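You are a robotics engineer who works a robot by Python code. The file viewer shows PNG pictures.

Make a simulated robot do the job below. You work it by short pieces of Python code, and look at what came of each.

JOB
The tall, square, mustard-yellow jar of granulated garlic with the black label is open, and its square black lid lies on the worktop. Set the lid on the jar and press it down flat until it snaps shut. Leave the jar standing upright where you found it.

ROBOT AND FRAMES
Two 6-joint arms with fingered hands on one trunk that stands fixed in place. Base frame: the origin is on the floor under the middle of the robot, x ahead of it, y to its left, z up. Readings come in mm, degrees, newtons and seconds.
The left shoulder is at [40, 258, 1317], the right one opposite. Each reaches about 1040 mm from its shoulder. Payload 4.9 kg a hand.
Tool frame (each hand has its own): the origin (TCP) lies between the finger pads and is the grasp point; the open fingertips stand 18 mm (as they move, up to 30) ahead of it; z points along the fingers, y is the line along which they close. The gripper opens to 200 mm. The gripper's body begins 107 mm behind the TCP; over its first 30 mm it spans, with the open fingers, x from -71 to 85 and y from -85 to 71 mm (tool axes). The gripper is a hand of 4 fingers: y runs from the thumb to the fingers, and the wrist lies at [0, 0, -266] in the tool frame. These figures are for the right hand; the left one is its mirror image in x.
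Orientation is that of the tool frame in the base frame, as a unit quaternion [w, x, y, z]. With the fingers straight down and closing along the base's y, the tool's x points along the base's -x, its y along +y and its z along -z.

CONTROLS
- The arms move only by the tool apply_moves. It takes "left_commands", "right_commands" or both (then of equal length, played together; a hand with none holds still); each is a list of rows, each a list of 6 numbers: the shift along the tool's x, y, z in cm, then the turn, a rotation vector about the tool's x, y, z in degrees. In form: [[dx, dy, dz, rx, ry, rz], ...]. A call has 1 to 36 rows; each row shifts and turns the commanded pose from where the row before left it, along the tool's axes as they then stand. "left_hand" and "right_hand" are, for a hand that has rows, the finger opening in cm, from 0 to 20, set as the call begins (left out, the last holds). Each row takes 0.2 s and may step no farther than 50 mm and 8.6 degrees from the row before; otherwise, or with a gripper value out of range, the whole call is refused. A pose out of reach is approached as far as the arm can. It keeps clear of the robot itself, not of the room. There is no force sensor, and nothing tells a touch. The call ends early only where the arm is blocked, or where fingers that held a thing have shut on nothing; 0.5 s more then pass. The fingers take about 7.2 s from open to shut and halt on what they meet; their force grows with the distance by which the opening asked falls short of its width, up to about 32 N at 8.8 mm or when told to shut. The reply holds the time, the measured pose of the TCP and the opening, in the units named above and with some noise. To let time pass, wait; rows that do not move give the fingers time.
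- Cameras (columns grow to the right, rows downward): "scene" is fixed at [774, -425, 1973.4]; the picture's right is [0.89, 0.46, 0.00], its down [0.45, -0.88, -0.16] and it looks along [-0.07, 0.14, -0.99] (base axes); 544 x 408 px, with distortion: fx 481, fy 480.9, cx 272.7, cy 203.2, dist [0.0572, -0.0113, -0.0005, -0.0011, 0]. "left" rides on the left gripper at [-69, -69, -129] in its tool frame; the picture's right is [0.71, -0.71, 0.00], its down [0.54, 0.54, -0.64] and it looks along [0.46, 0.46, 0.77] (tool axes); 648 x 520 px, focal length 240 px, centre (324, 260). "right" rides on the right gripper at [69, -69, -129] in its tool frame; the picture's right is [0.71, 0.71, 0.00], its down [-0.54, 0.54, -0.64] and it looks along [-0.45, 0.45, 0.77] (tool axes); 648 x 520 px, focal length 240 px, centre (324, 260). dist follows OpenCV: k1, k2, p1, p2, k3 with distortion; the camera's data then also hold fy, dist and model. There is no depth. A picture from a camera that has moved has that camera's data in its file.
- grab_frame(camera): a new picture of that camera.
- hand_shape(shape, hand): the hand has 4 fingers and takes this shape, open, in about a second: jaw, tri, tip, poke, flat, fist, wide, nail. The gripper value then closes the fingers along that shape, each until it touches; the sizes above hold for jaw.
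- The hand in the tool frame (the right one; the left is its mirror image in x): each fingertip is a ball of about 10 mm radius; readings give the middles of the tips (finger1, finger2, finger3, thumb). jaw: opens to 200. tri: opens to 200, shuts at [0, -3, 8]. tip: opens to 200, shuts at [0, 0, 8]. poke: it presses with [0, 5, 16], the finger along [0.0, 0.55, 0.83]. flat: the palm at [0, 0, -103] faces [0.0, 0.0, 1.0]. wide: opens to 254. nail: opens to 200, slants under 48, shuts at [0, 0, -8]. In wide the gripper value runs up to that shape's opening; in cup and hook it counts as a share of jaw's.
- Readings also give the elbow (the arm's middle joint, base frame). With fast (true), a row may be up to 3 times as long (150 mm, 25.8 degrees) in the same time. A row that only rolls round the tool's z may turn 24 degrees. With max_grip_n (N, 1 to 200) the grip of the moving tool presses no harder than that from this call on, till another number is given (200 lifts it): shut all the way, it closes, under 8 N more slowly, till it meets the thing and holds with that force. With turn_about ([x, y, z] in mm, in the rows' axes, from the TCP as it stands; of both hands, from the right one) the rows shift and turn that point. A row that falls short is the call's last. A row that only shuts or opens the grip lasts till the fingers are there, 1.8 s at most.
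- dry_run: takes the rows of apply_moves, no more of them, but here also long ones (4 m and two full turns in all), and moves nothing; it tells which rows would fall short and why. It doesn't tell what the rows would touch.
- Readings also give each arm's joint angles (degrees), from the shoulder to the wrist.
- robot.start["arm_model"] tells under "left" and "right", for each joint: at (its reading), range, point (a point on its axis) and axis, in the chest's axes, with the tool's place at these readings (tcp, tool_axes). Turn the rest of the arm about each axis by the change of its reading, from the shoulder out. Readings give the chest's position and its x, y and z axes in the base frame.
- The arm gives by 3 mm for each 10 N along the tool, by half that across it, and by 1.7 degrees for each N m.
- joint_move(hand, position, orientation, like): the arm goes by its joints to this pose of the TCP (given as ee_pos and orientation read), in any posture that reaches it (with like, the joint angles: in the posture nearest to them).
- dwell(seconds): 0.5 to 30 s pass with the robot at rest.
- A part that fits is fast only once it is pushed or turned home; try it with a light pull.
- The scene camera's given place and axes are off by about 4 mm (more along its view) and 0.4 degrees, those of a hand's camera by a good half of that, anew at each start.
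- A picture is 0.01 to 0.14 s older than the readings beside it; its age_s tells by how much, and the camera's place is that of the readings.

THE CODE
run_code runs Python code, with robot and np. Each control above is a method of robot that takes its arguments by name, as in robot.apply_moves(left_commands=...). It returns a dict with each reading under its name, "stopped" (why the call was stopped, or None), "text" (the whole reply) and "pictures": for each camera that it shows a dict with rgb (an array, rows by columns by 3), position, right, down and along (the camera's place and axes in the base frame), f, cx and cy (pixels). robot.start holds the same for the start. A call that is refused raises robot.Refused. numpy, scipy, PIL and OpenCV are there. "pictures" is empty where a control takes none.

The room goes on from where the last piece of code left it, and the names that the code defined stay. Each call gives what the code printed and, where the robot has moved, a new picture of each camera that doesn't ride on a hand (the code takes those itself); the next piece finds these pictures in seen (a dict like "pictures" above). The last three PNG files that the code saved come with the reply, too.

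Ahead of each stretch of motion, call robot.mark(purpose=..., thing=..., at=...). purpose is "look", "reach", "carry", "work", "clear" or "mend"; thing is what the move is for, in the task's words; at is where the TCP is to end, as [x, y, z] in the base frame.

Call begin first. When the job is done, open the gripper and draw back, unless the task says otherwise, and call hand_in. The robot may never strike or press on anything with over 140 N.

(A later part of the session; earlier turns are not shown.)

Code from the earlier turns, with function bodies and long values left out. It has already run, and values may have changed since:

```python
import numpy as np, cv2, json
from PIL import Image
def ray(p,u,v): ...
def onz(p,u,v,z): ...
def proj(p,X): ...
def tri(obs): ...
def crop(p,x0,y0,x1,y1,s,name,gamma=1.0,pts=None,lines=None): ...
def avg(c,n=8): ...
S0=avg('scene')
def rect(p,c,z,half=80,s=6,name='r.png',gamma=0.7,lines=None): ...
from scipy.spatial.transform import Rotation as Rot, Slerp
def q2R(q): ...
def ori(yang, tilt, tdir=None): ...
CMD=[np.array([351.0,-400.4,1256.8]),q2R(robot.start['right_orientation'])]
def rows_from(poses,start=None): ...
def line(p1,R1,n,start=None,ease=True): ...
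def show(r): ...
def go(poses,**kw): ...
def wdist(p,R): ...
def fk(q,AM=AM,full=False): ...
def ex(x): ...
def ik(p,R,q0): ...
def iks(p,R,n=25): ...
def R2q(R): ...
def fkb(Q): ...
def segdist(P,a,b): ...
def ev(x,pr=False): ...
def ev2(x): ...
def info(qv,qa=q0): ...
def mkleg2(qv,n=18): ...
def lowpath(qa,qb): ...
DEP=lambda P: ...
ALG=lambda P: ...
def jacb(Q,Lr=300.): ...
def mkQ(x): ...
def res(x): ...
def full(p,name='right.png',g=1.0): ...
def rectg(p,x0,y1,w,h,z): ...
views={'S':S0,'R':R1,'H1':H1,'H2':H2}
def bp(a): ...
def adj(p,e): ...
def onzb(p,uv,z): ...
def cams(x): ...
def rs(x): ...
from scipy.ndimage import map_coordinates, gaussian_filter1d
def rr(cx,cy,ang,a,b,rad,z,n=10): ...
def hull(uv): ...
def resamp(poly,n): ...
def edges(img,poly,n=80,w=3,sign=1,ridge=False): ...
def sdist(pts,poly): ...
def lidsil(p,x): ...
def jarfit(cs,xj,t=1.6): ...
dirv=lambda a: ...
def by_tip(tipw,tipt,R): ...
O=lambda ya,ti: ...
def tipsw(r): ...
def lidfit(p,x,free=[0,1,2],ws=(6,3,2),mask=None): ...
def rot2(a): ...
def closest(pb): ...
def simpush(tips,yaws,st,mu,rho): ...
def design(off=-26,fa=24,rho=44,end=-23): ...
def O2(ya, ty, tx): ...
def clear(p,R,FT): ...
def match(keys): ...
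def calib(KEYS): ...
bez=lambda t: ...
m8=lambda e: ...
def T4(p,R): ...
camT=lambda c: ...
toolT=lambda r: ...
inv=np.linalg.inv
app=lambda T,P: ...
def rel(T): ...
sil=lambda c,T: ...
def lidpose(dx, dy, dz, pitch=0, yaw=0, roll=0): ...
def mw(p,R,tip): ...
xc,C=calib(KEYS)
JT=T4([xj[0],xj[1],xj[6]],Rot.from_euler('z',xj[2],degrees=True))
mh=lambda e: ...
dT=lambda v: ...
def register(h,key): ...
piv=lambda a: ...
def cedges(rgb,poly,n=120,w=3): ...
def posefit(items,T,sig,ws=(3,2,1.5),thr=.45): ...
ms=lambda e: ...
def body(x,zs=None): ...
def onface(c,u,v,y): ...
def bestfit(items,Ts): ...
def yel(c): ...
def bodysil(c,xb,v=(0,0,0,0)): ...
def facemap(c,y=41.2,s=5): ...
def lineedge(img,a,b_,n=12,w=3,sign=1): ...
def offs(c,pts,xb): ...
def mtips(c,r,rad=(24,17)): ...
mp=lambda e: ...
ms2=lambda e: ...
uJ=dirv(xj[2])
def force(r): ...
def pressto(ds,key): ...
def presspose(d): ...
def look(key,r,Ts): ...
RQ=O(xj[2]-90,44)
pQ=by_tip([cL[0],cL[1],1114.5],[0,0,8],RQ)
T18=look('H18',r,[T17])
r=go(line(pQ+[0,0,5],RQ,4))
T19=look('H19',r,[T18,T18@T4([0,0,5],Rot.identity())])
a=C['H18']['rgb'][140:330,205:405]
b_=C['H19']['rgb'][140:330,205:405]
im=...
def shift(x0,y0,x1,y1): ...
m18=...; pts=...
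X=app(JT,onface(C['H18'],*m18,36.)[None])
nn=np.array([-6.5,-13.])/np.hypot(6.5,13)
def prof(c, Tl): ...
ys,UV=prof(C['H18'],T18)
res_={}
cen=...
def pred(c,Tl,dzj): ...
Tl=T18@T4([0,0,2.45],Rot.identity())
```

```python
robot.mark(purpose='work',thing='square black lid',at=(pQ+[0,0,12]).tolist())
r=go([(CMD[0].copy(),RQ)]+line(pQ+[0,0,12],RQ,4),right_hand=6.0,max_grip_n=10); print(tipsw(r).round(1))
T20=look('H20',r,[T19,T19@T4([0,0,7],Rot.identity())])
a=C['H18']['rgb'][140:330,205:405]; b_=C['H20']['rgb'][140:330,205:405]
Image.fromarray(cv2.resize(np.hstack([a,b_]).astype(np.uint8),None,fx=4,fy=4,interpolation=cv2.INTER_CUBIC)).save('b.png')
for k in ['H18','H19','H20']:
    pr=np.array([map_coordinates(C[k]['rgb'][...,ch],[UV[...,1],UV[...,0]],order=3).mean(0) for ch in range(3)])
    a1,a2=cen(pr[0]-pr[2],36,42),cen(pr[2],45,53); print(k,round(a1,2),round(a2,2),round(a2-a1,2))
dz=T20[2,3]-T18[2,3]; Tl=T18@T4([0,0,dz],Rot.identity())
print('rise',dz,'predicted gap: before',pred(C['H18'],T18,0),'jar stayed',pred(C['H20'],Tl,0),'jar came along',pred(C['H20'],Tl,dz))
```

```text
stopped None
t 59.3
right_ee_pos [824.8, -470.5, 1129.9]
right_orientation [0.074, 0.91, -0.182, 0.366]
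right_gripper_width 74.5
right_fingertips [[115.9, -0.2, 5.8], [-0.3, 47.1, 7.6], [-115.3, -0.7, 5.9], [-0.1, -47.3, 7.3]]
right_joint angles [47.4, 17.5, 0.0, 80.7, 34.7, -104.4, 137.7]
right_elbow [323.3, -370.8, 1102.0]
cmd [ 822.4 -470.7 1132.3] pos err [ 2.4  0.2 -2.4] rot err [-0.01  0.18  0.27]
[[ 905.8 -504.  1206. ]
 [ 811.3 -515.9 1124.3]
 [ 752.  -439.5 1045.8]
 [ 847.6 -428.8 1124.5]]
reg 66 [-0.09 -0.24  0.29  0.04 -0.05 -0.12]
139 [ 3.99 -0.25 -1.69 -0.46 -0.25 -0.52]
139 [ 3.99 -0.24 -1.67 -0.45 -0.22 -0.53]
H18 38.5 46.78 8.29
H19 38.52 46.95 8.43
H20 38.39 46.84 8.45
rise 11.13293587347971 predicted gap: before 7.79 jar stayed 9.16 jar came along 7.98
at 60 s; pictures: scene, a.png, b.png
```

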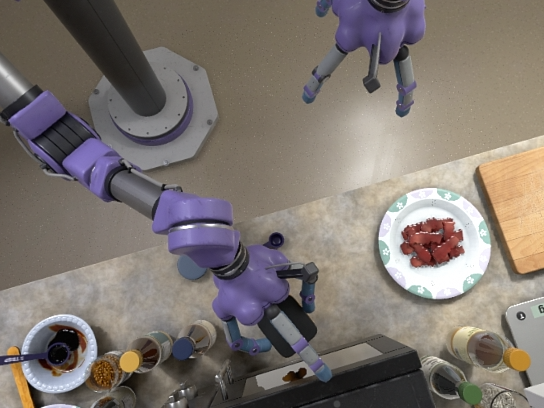

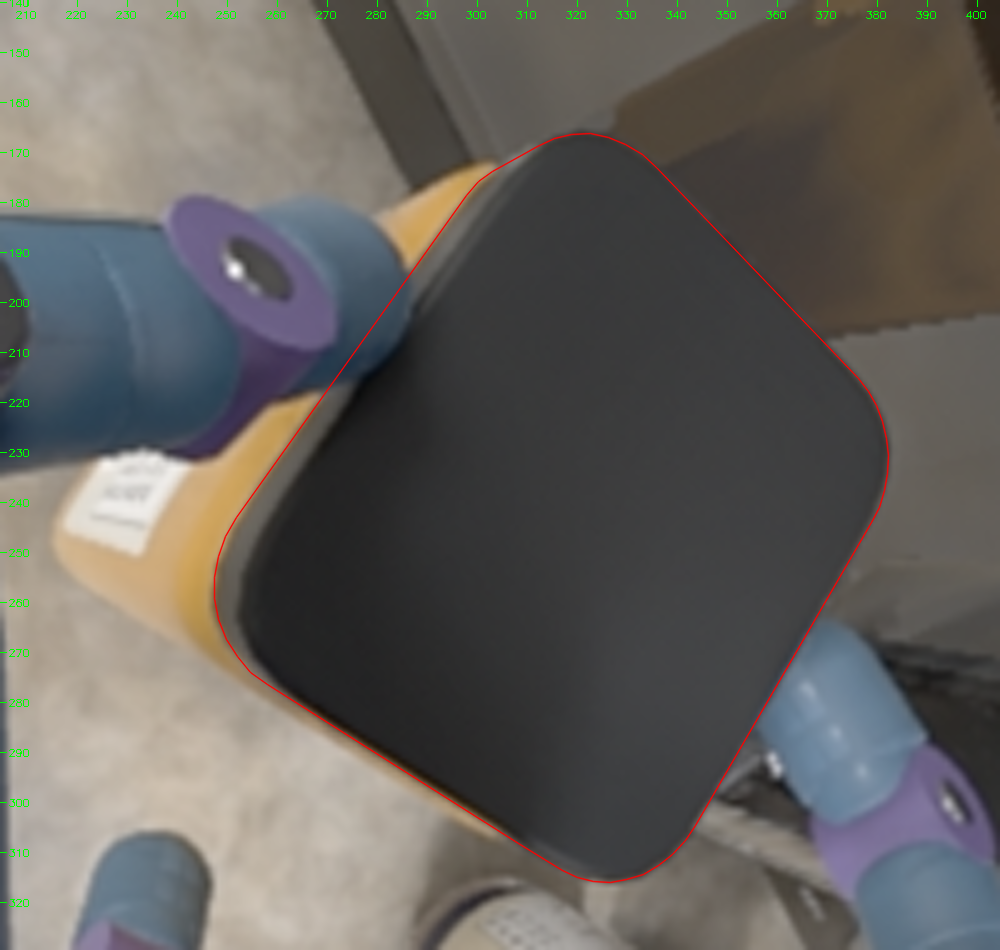

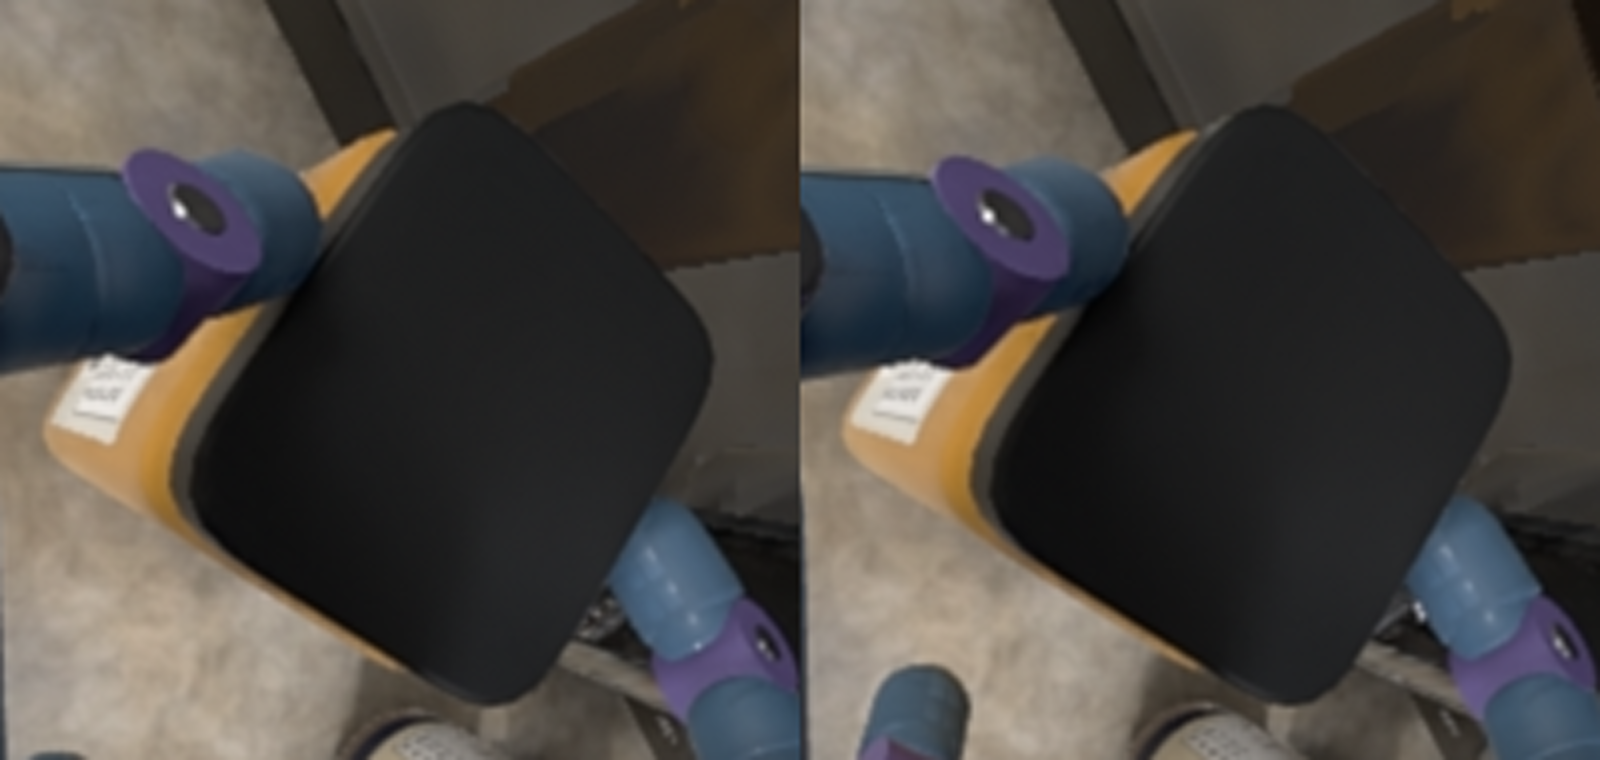

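```python
pD=pQ-3.8*uJ+[0,0,-0.6]; p0=CMD[0].copy()
robot.mark(purpose='carry',thing='jar of granulated garlic',at=pD.tolist())
path=[(np.r_[p0[:2]+(pD-p0)[:2]*a,p0[2]+(pD-p0)[2]*b_],RQ) for a,b_ in [(.3,.12),(.7,.35),(1,.6),(1,.8),(1,.93),(1,1)]]
r=go(path)
T21=look('H21',r,[T18@T4([-3.6,0,0],Rot.identity())]); a_=rel(T21)
assert a_[2]<-11.8 and max(abs(a_[3]),abs(a_[4]))<2.5
pE=pD-120*uJ+[0,25,115]
robot.mark(purpose='clear',thing='jar of granulated garlic',at=pE.tolist())
path=[(pD.copy(),RQ)]*3+line(pE,RQ,10)
for i,(a,Q) in enumerate(path[3:]): t=(a[2]-pD[2])/115; a[1]+=25*(t*t-t)
d=robot.dry_run(right_commands=rows_from(path)); print(d['text']); assert d['text'].startswith('every row')
r=go(path,right_hand=14,max_grip_n=200); print(tipsw(r).round(1))
H22=avg('right'); S22=avg('scene'); full(H22); cs=adj(S22,xc[1:7]); c22=register(H22,'H22')
Tf=bestfit([(cs,lambda e:e[:,0]>0),(c22,mtips(c22,r,(32,17)))],[T21])
Image.fromarray(cv2.resize(np.vstack([S0['rgb'][170:],S22['rgb'][170:]]).astype(np.uint8),None,fx=2.5,fy=2.5,interpolation=cv2.INTER_CUBIC)).save('b.png')
```

```text
stopped None
t 61.4
right_ee_pos [820.7, -468.4, 1119.4]
right_orientation [0.074, 0.909, -0.183, 0.367]
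right_gripper_width 74.5
right_fingertips [[115.9, -0.2, 5.8], [-0.3, 47.1, 7.6], [-115.3, -0.7, 5.9], [-0.1, -47.3, 7.3]]
right_joint angles [45.7, 17.5, 0.0, 81.8, 34.4, -103.6, 137.8]
right_elbow [318.3, -370.7, 1091.9]
cmd [ 818.9 -469.2 1119.7] pos err [ 1.8  0.8 -0.3] rot err [-0.    0.03  0.15]
reg 66 [ 0.31 -0.51  0.18  0.1  -0.03  0.02]
138 [ -0.19   0.06 -12.56  -0.27  -0.33  -0.24]
every row is in reach
right fingertips at the last pose, as now bent (base frame): [[790.0, -431.0, 1310.0], [696.0, -443.0, 1228.0], [636.0, -367.0, 1150.0], [732.0, -356.0, 1228.0]]
stopped None
t 65.5
right_ee_pos [709.4, -397.9, 1234.3]
right_orientation [0.074, 0.909, -0.182, 0.368]
right_gripper_width 140.8
right_fingertips [[146.7, -0.4, -12.8], [-0.4, 80.3, 8.9], [-145.5, -0.5, -12.8], [0.0, -79.0, 7.7]]
right_joint angles [46.2, 13.6, 0.0, 106.3, 54.6, -143.6, 161.6]
right_elbow [324.3, -346.9, 1088.6]
cmd [ 708.4 -397.5 1234.7] pos err [ 1.  -0.4 -0.4] rot err [-0.06 -0.07  0.26]
[[ 798.6 -434.6 1345.6]
 [ 683.9 -474.3 1227.7]
 [ 604.9 -353.8 1142.3]
 [ 744.8 -327.1 1228.7]]
reg 153 [ 0.05  0.8   1.18  0.11 -0.09 -0.05]
238 [  0.17  -0.02 -12.29   0.45   0.2    0.01]
at 66 s; pictures: scene, a.png, right.png, b.png
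```

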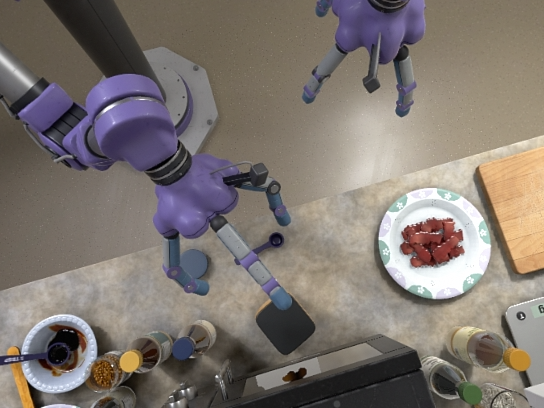

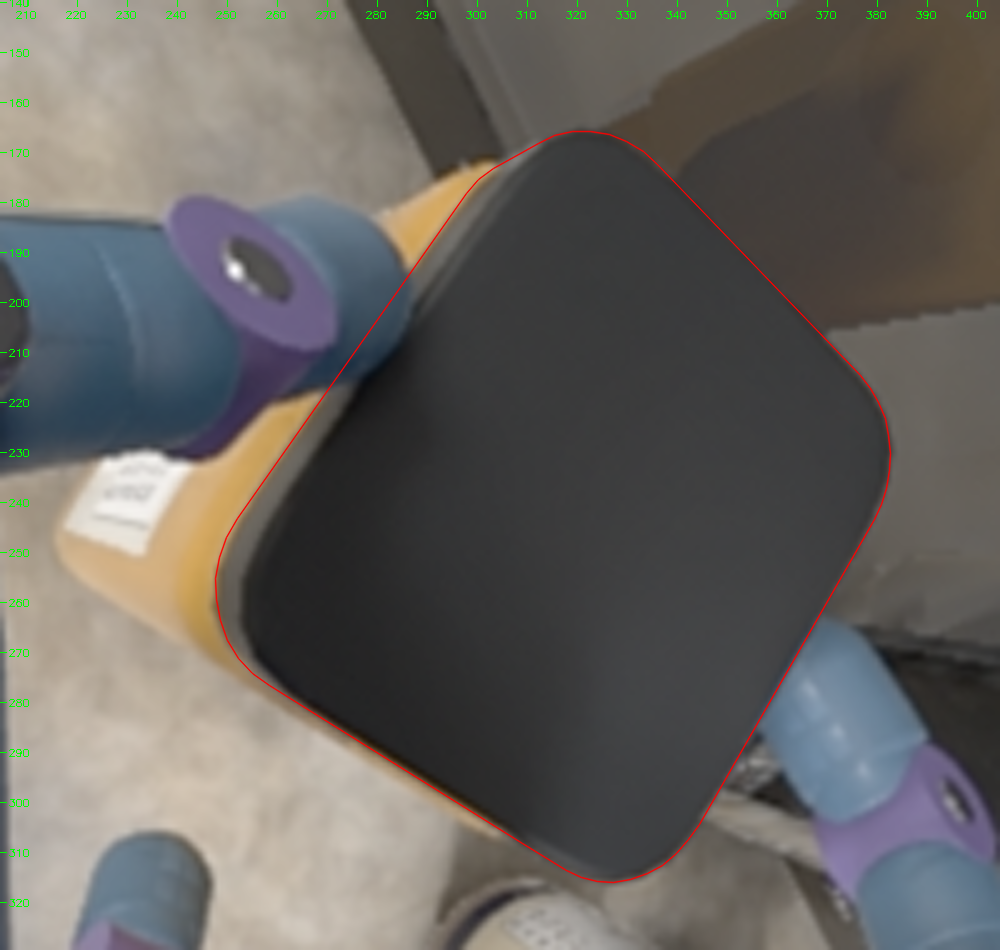

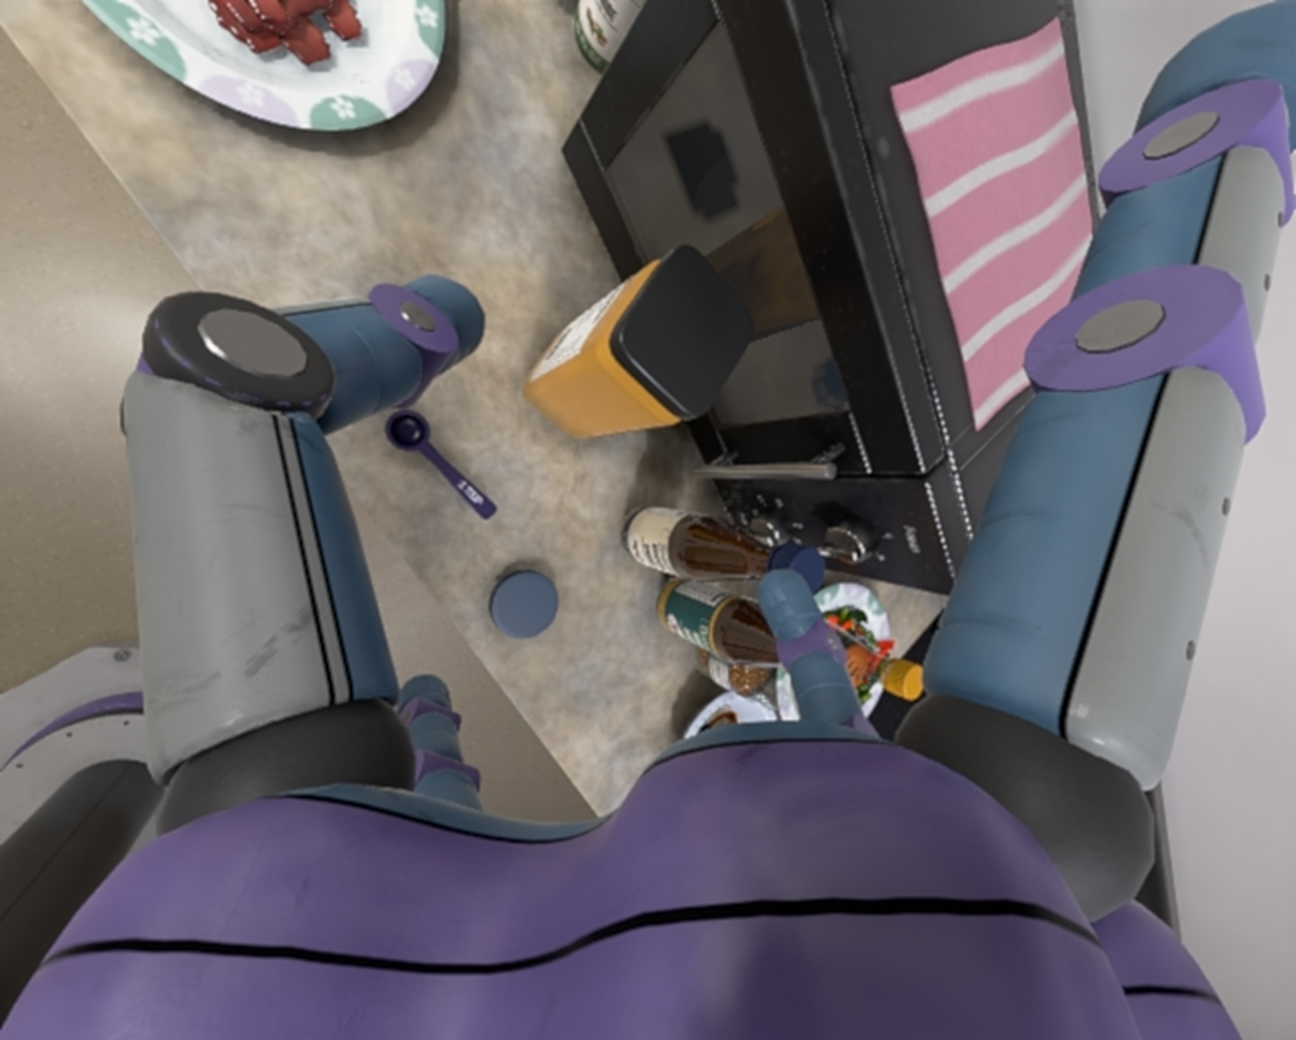

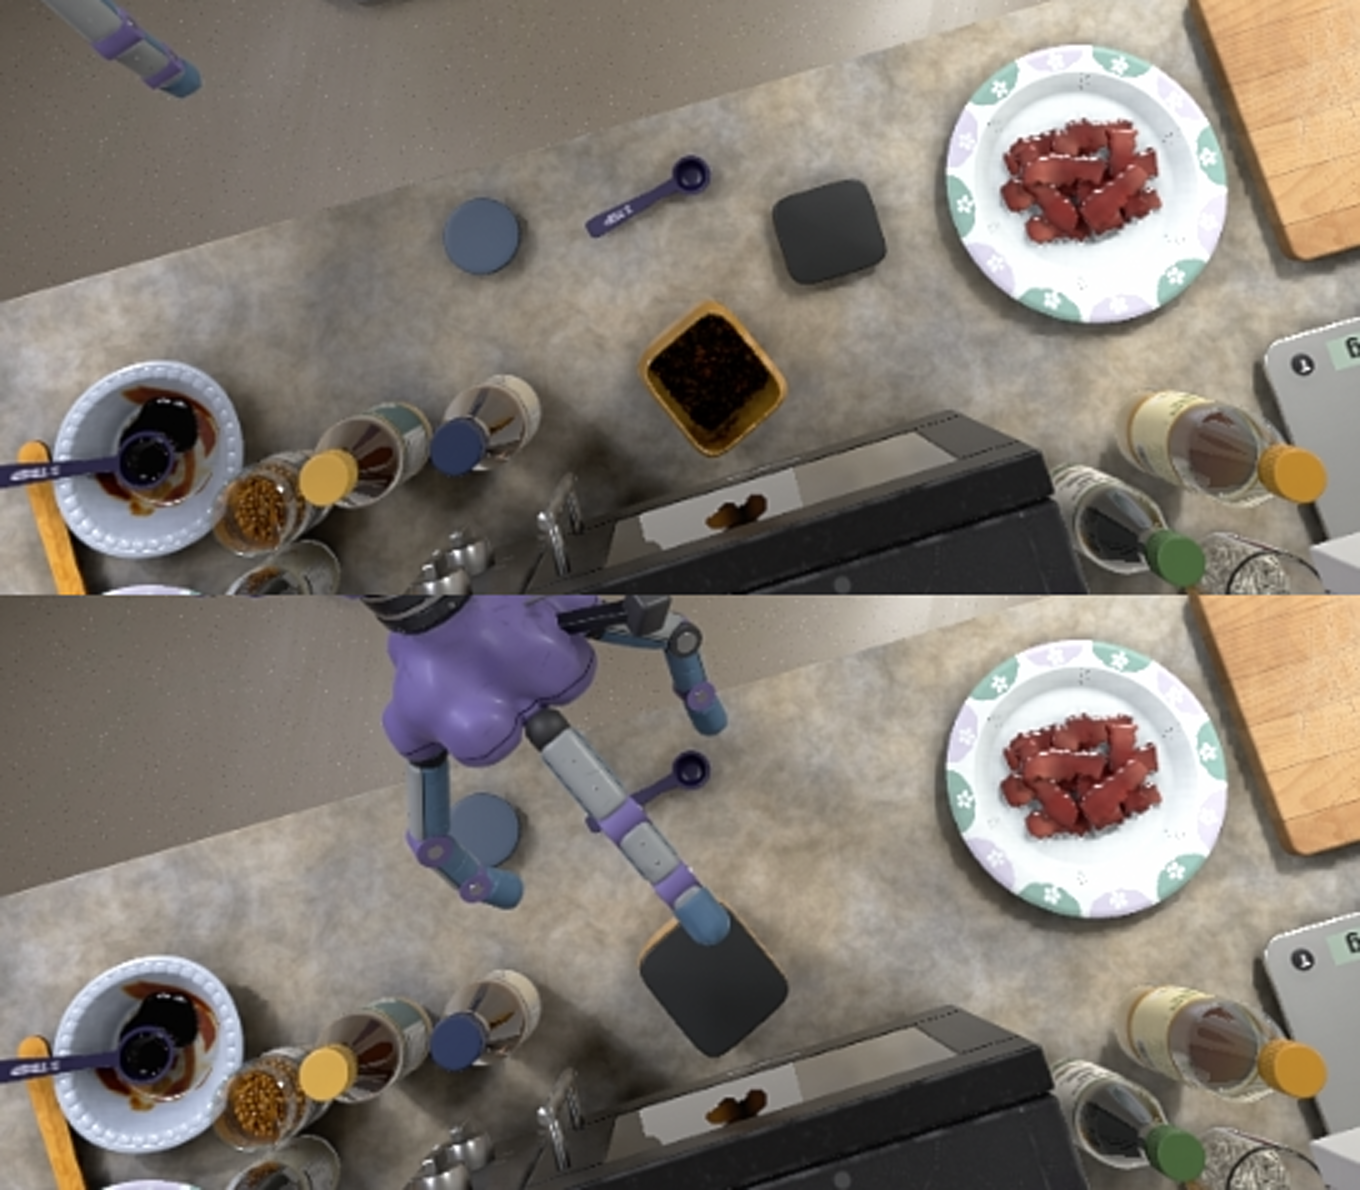

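Request:
hand_in()

```text
Handed in.
```

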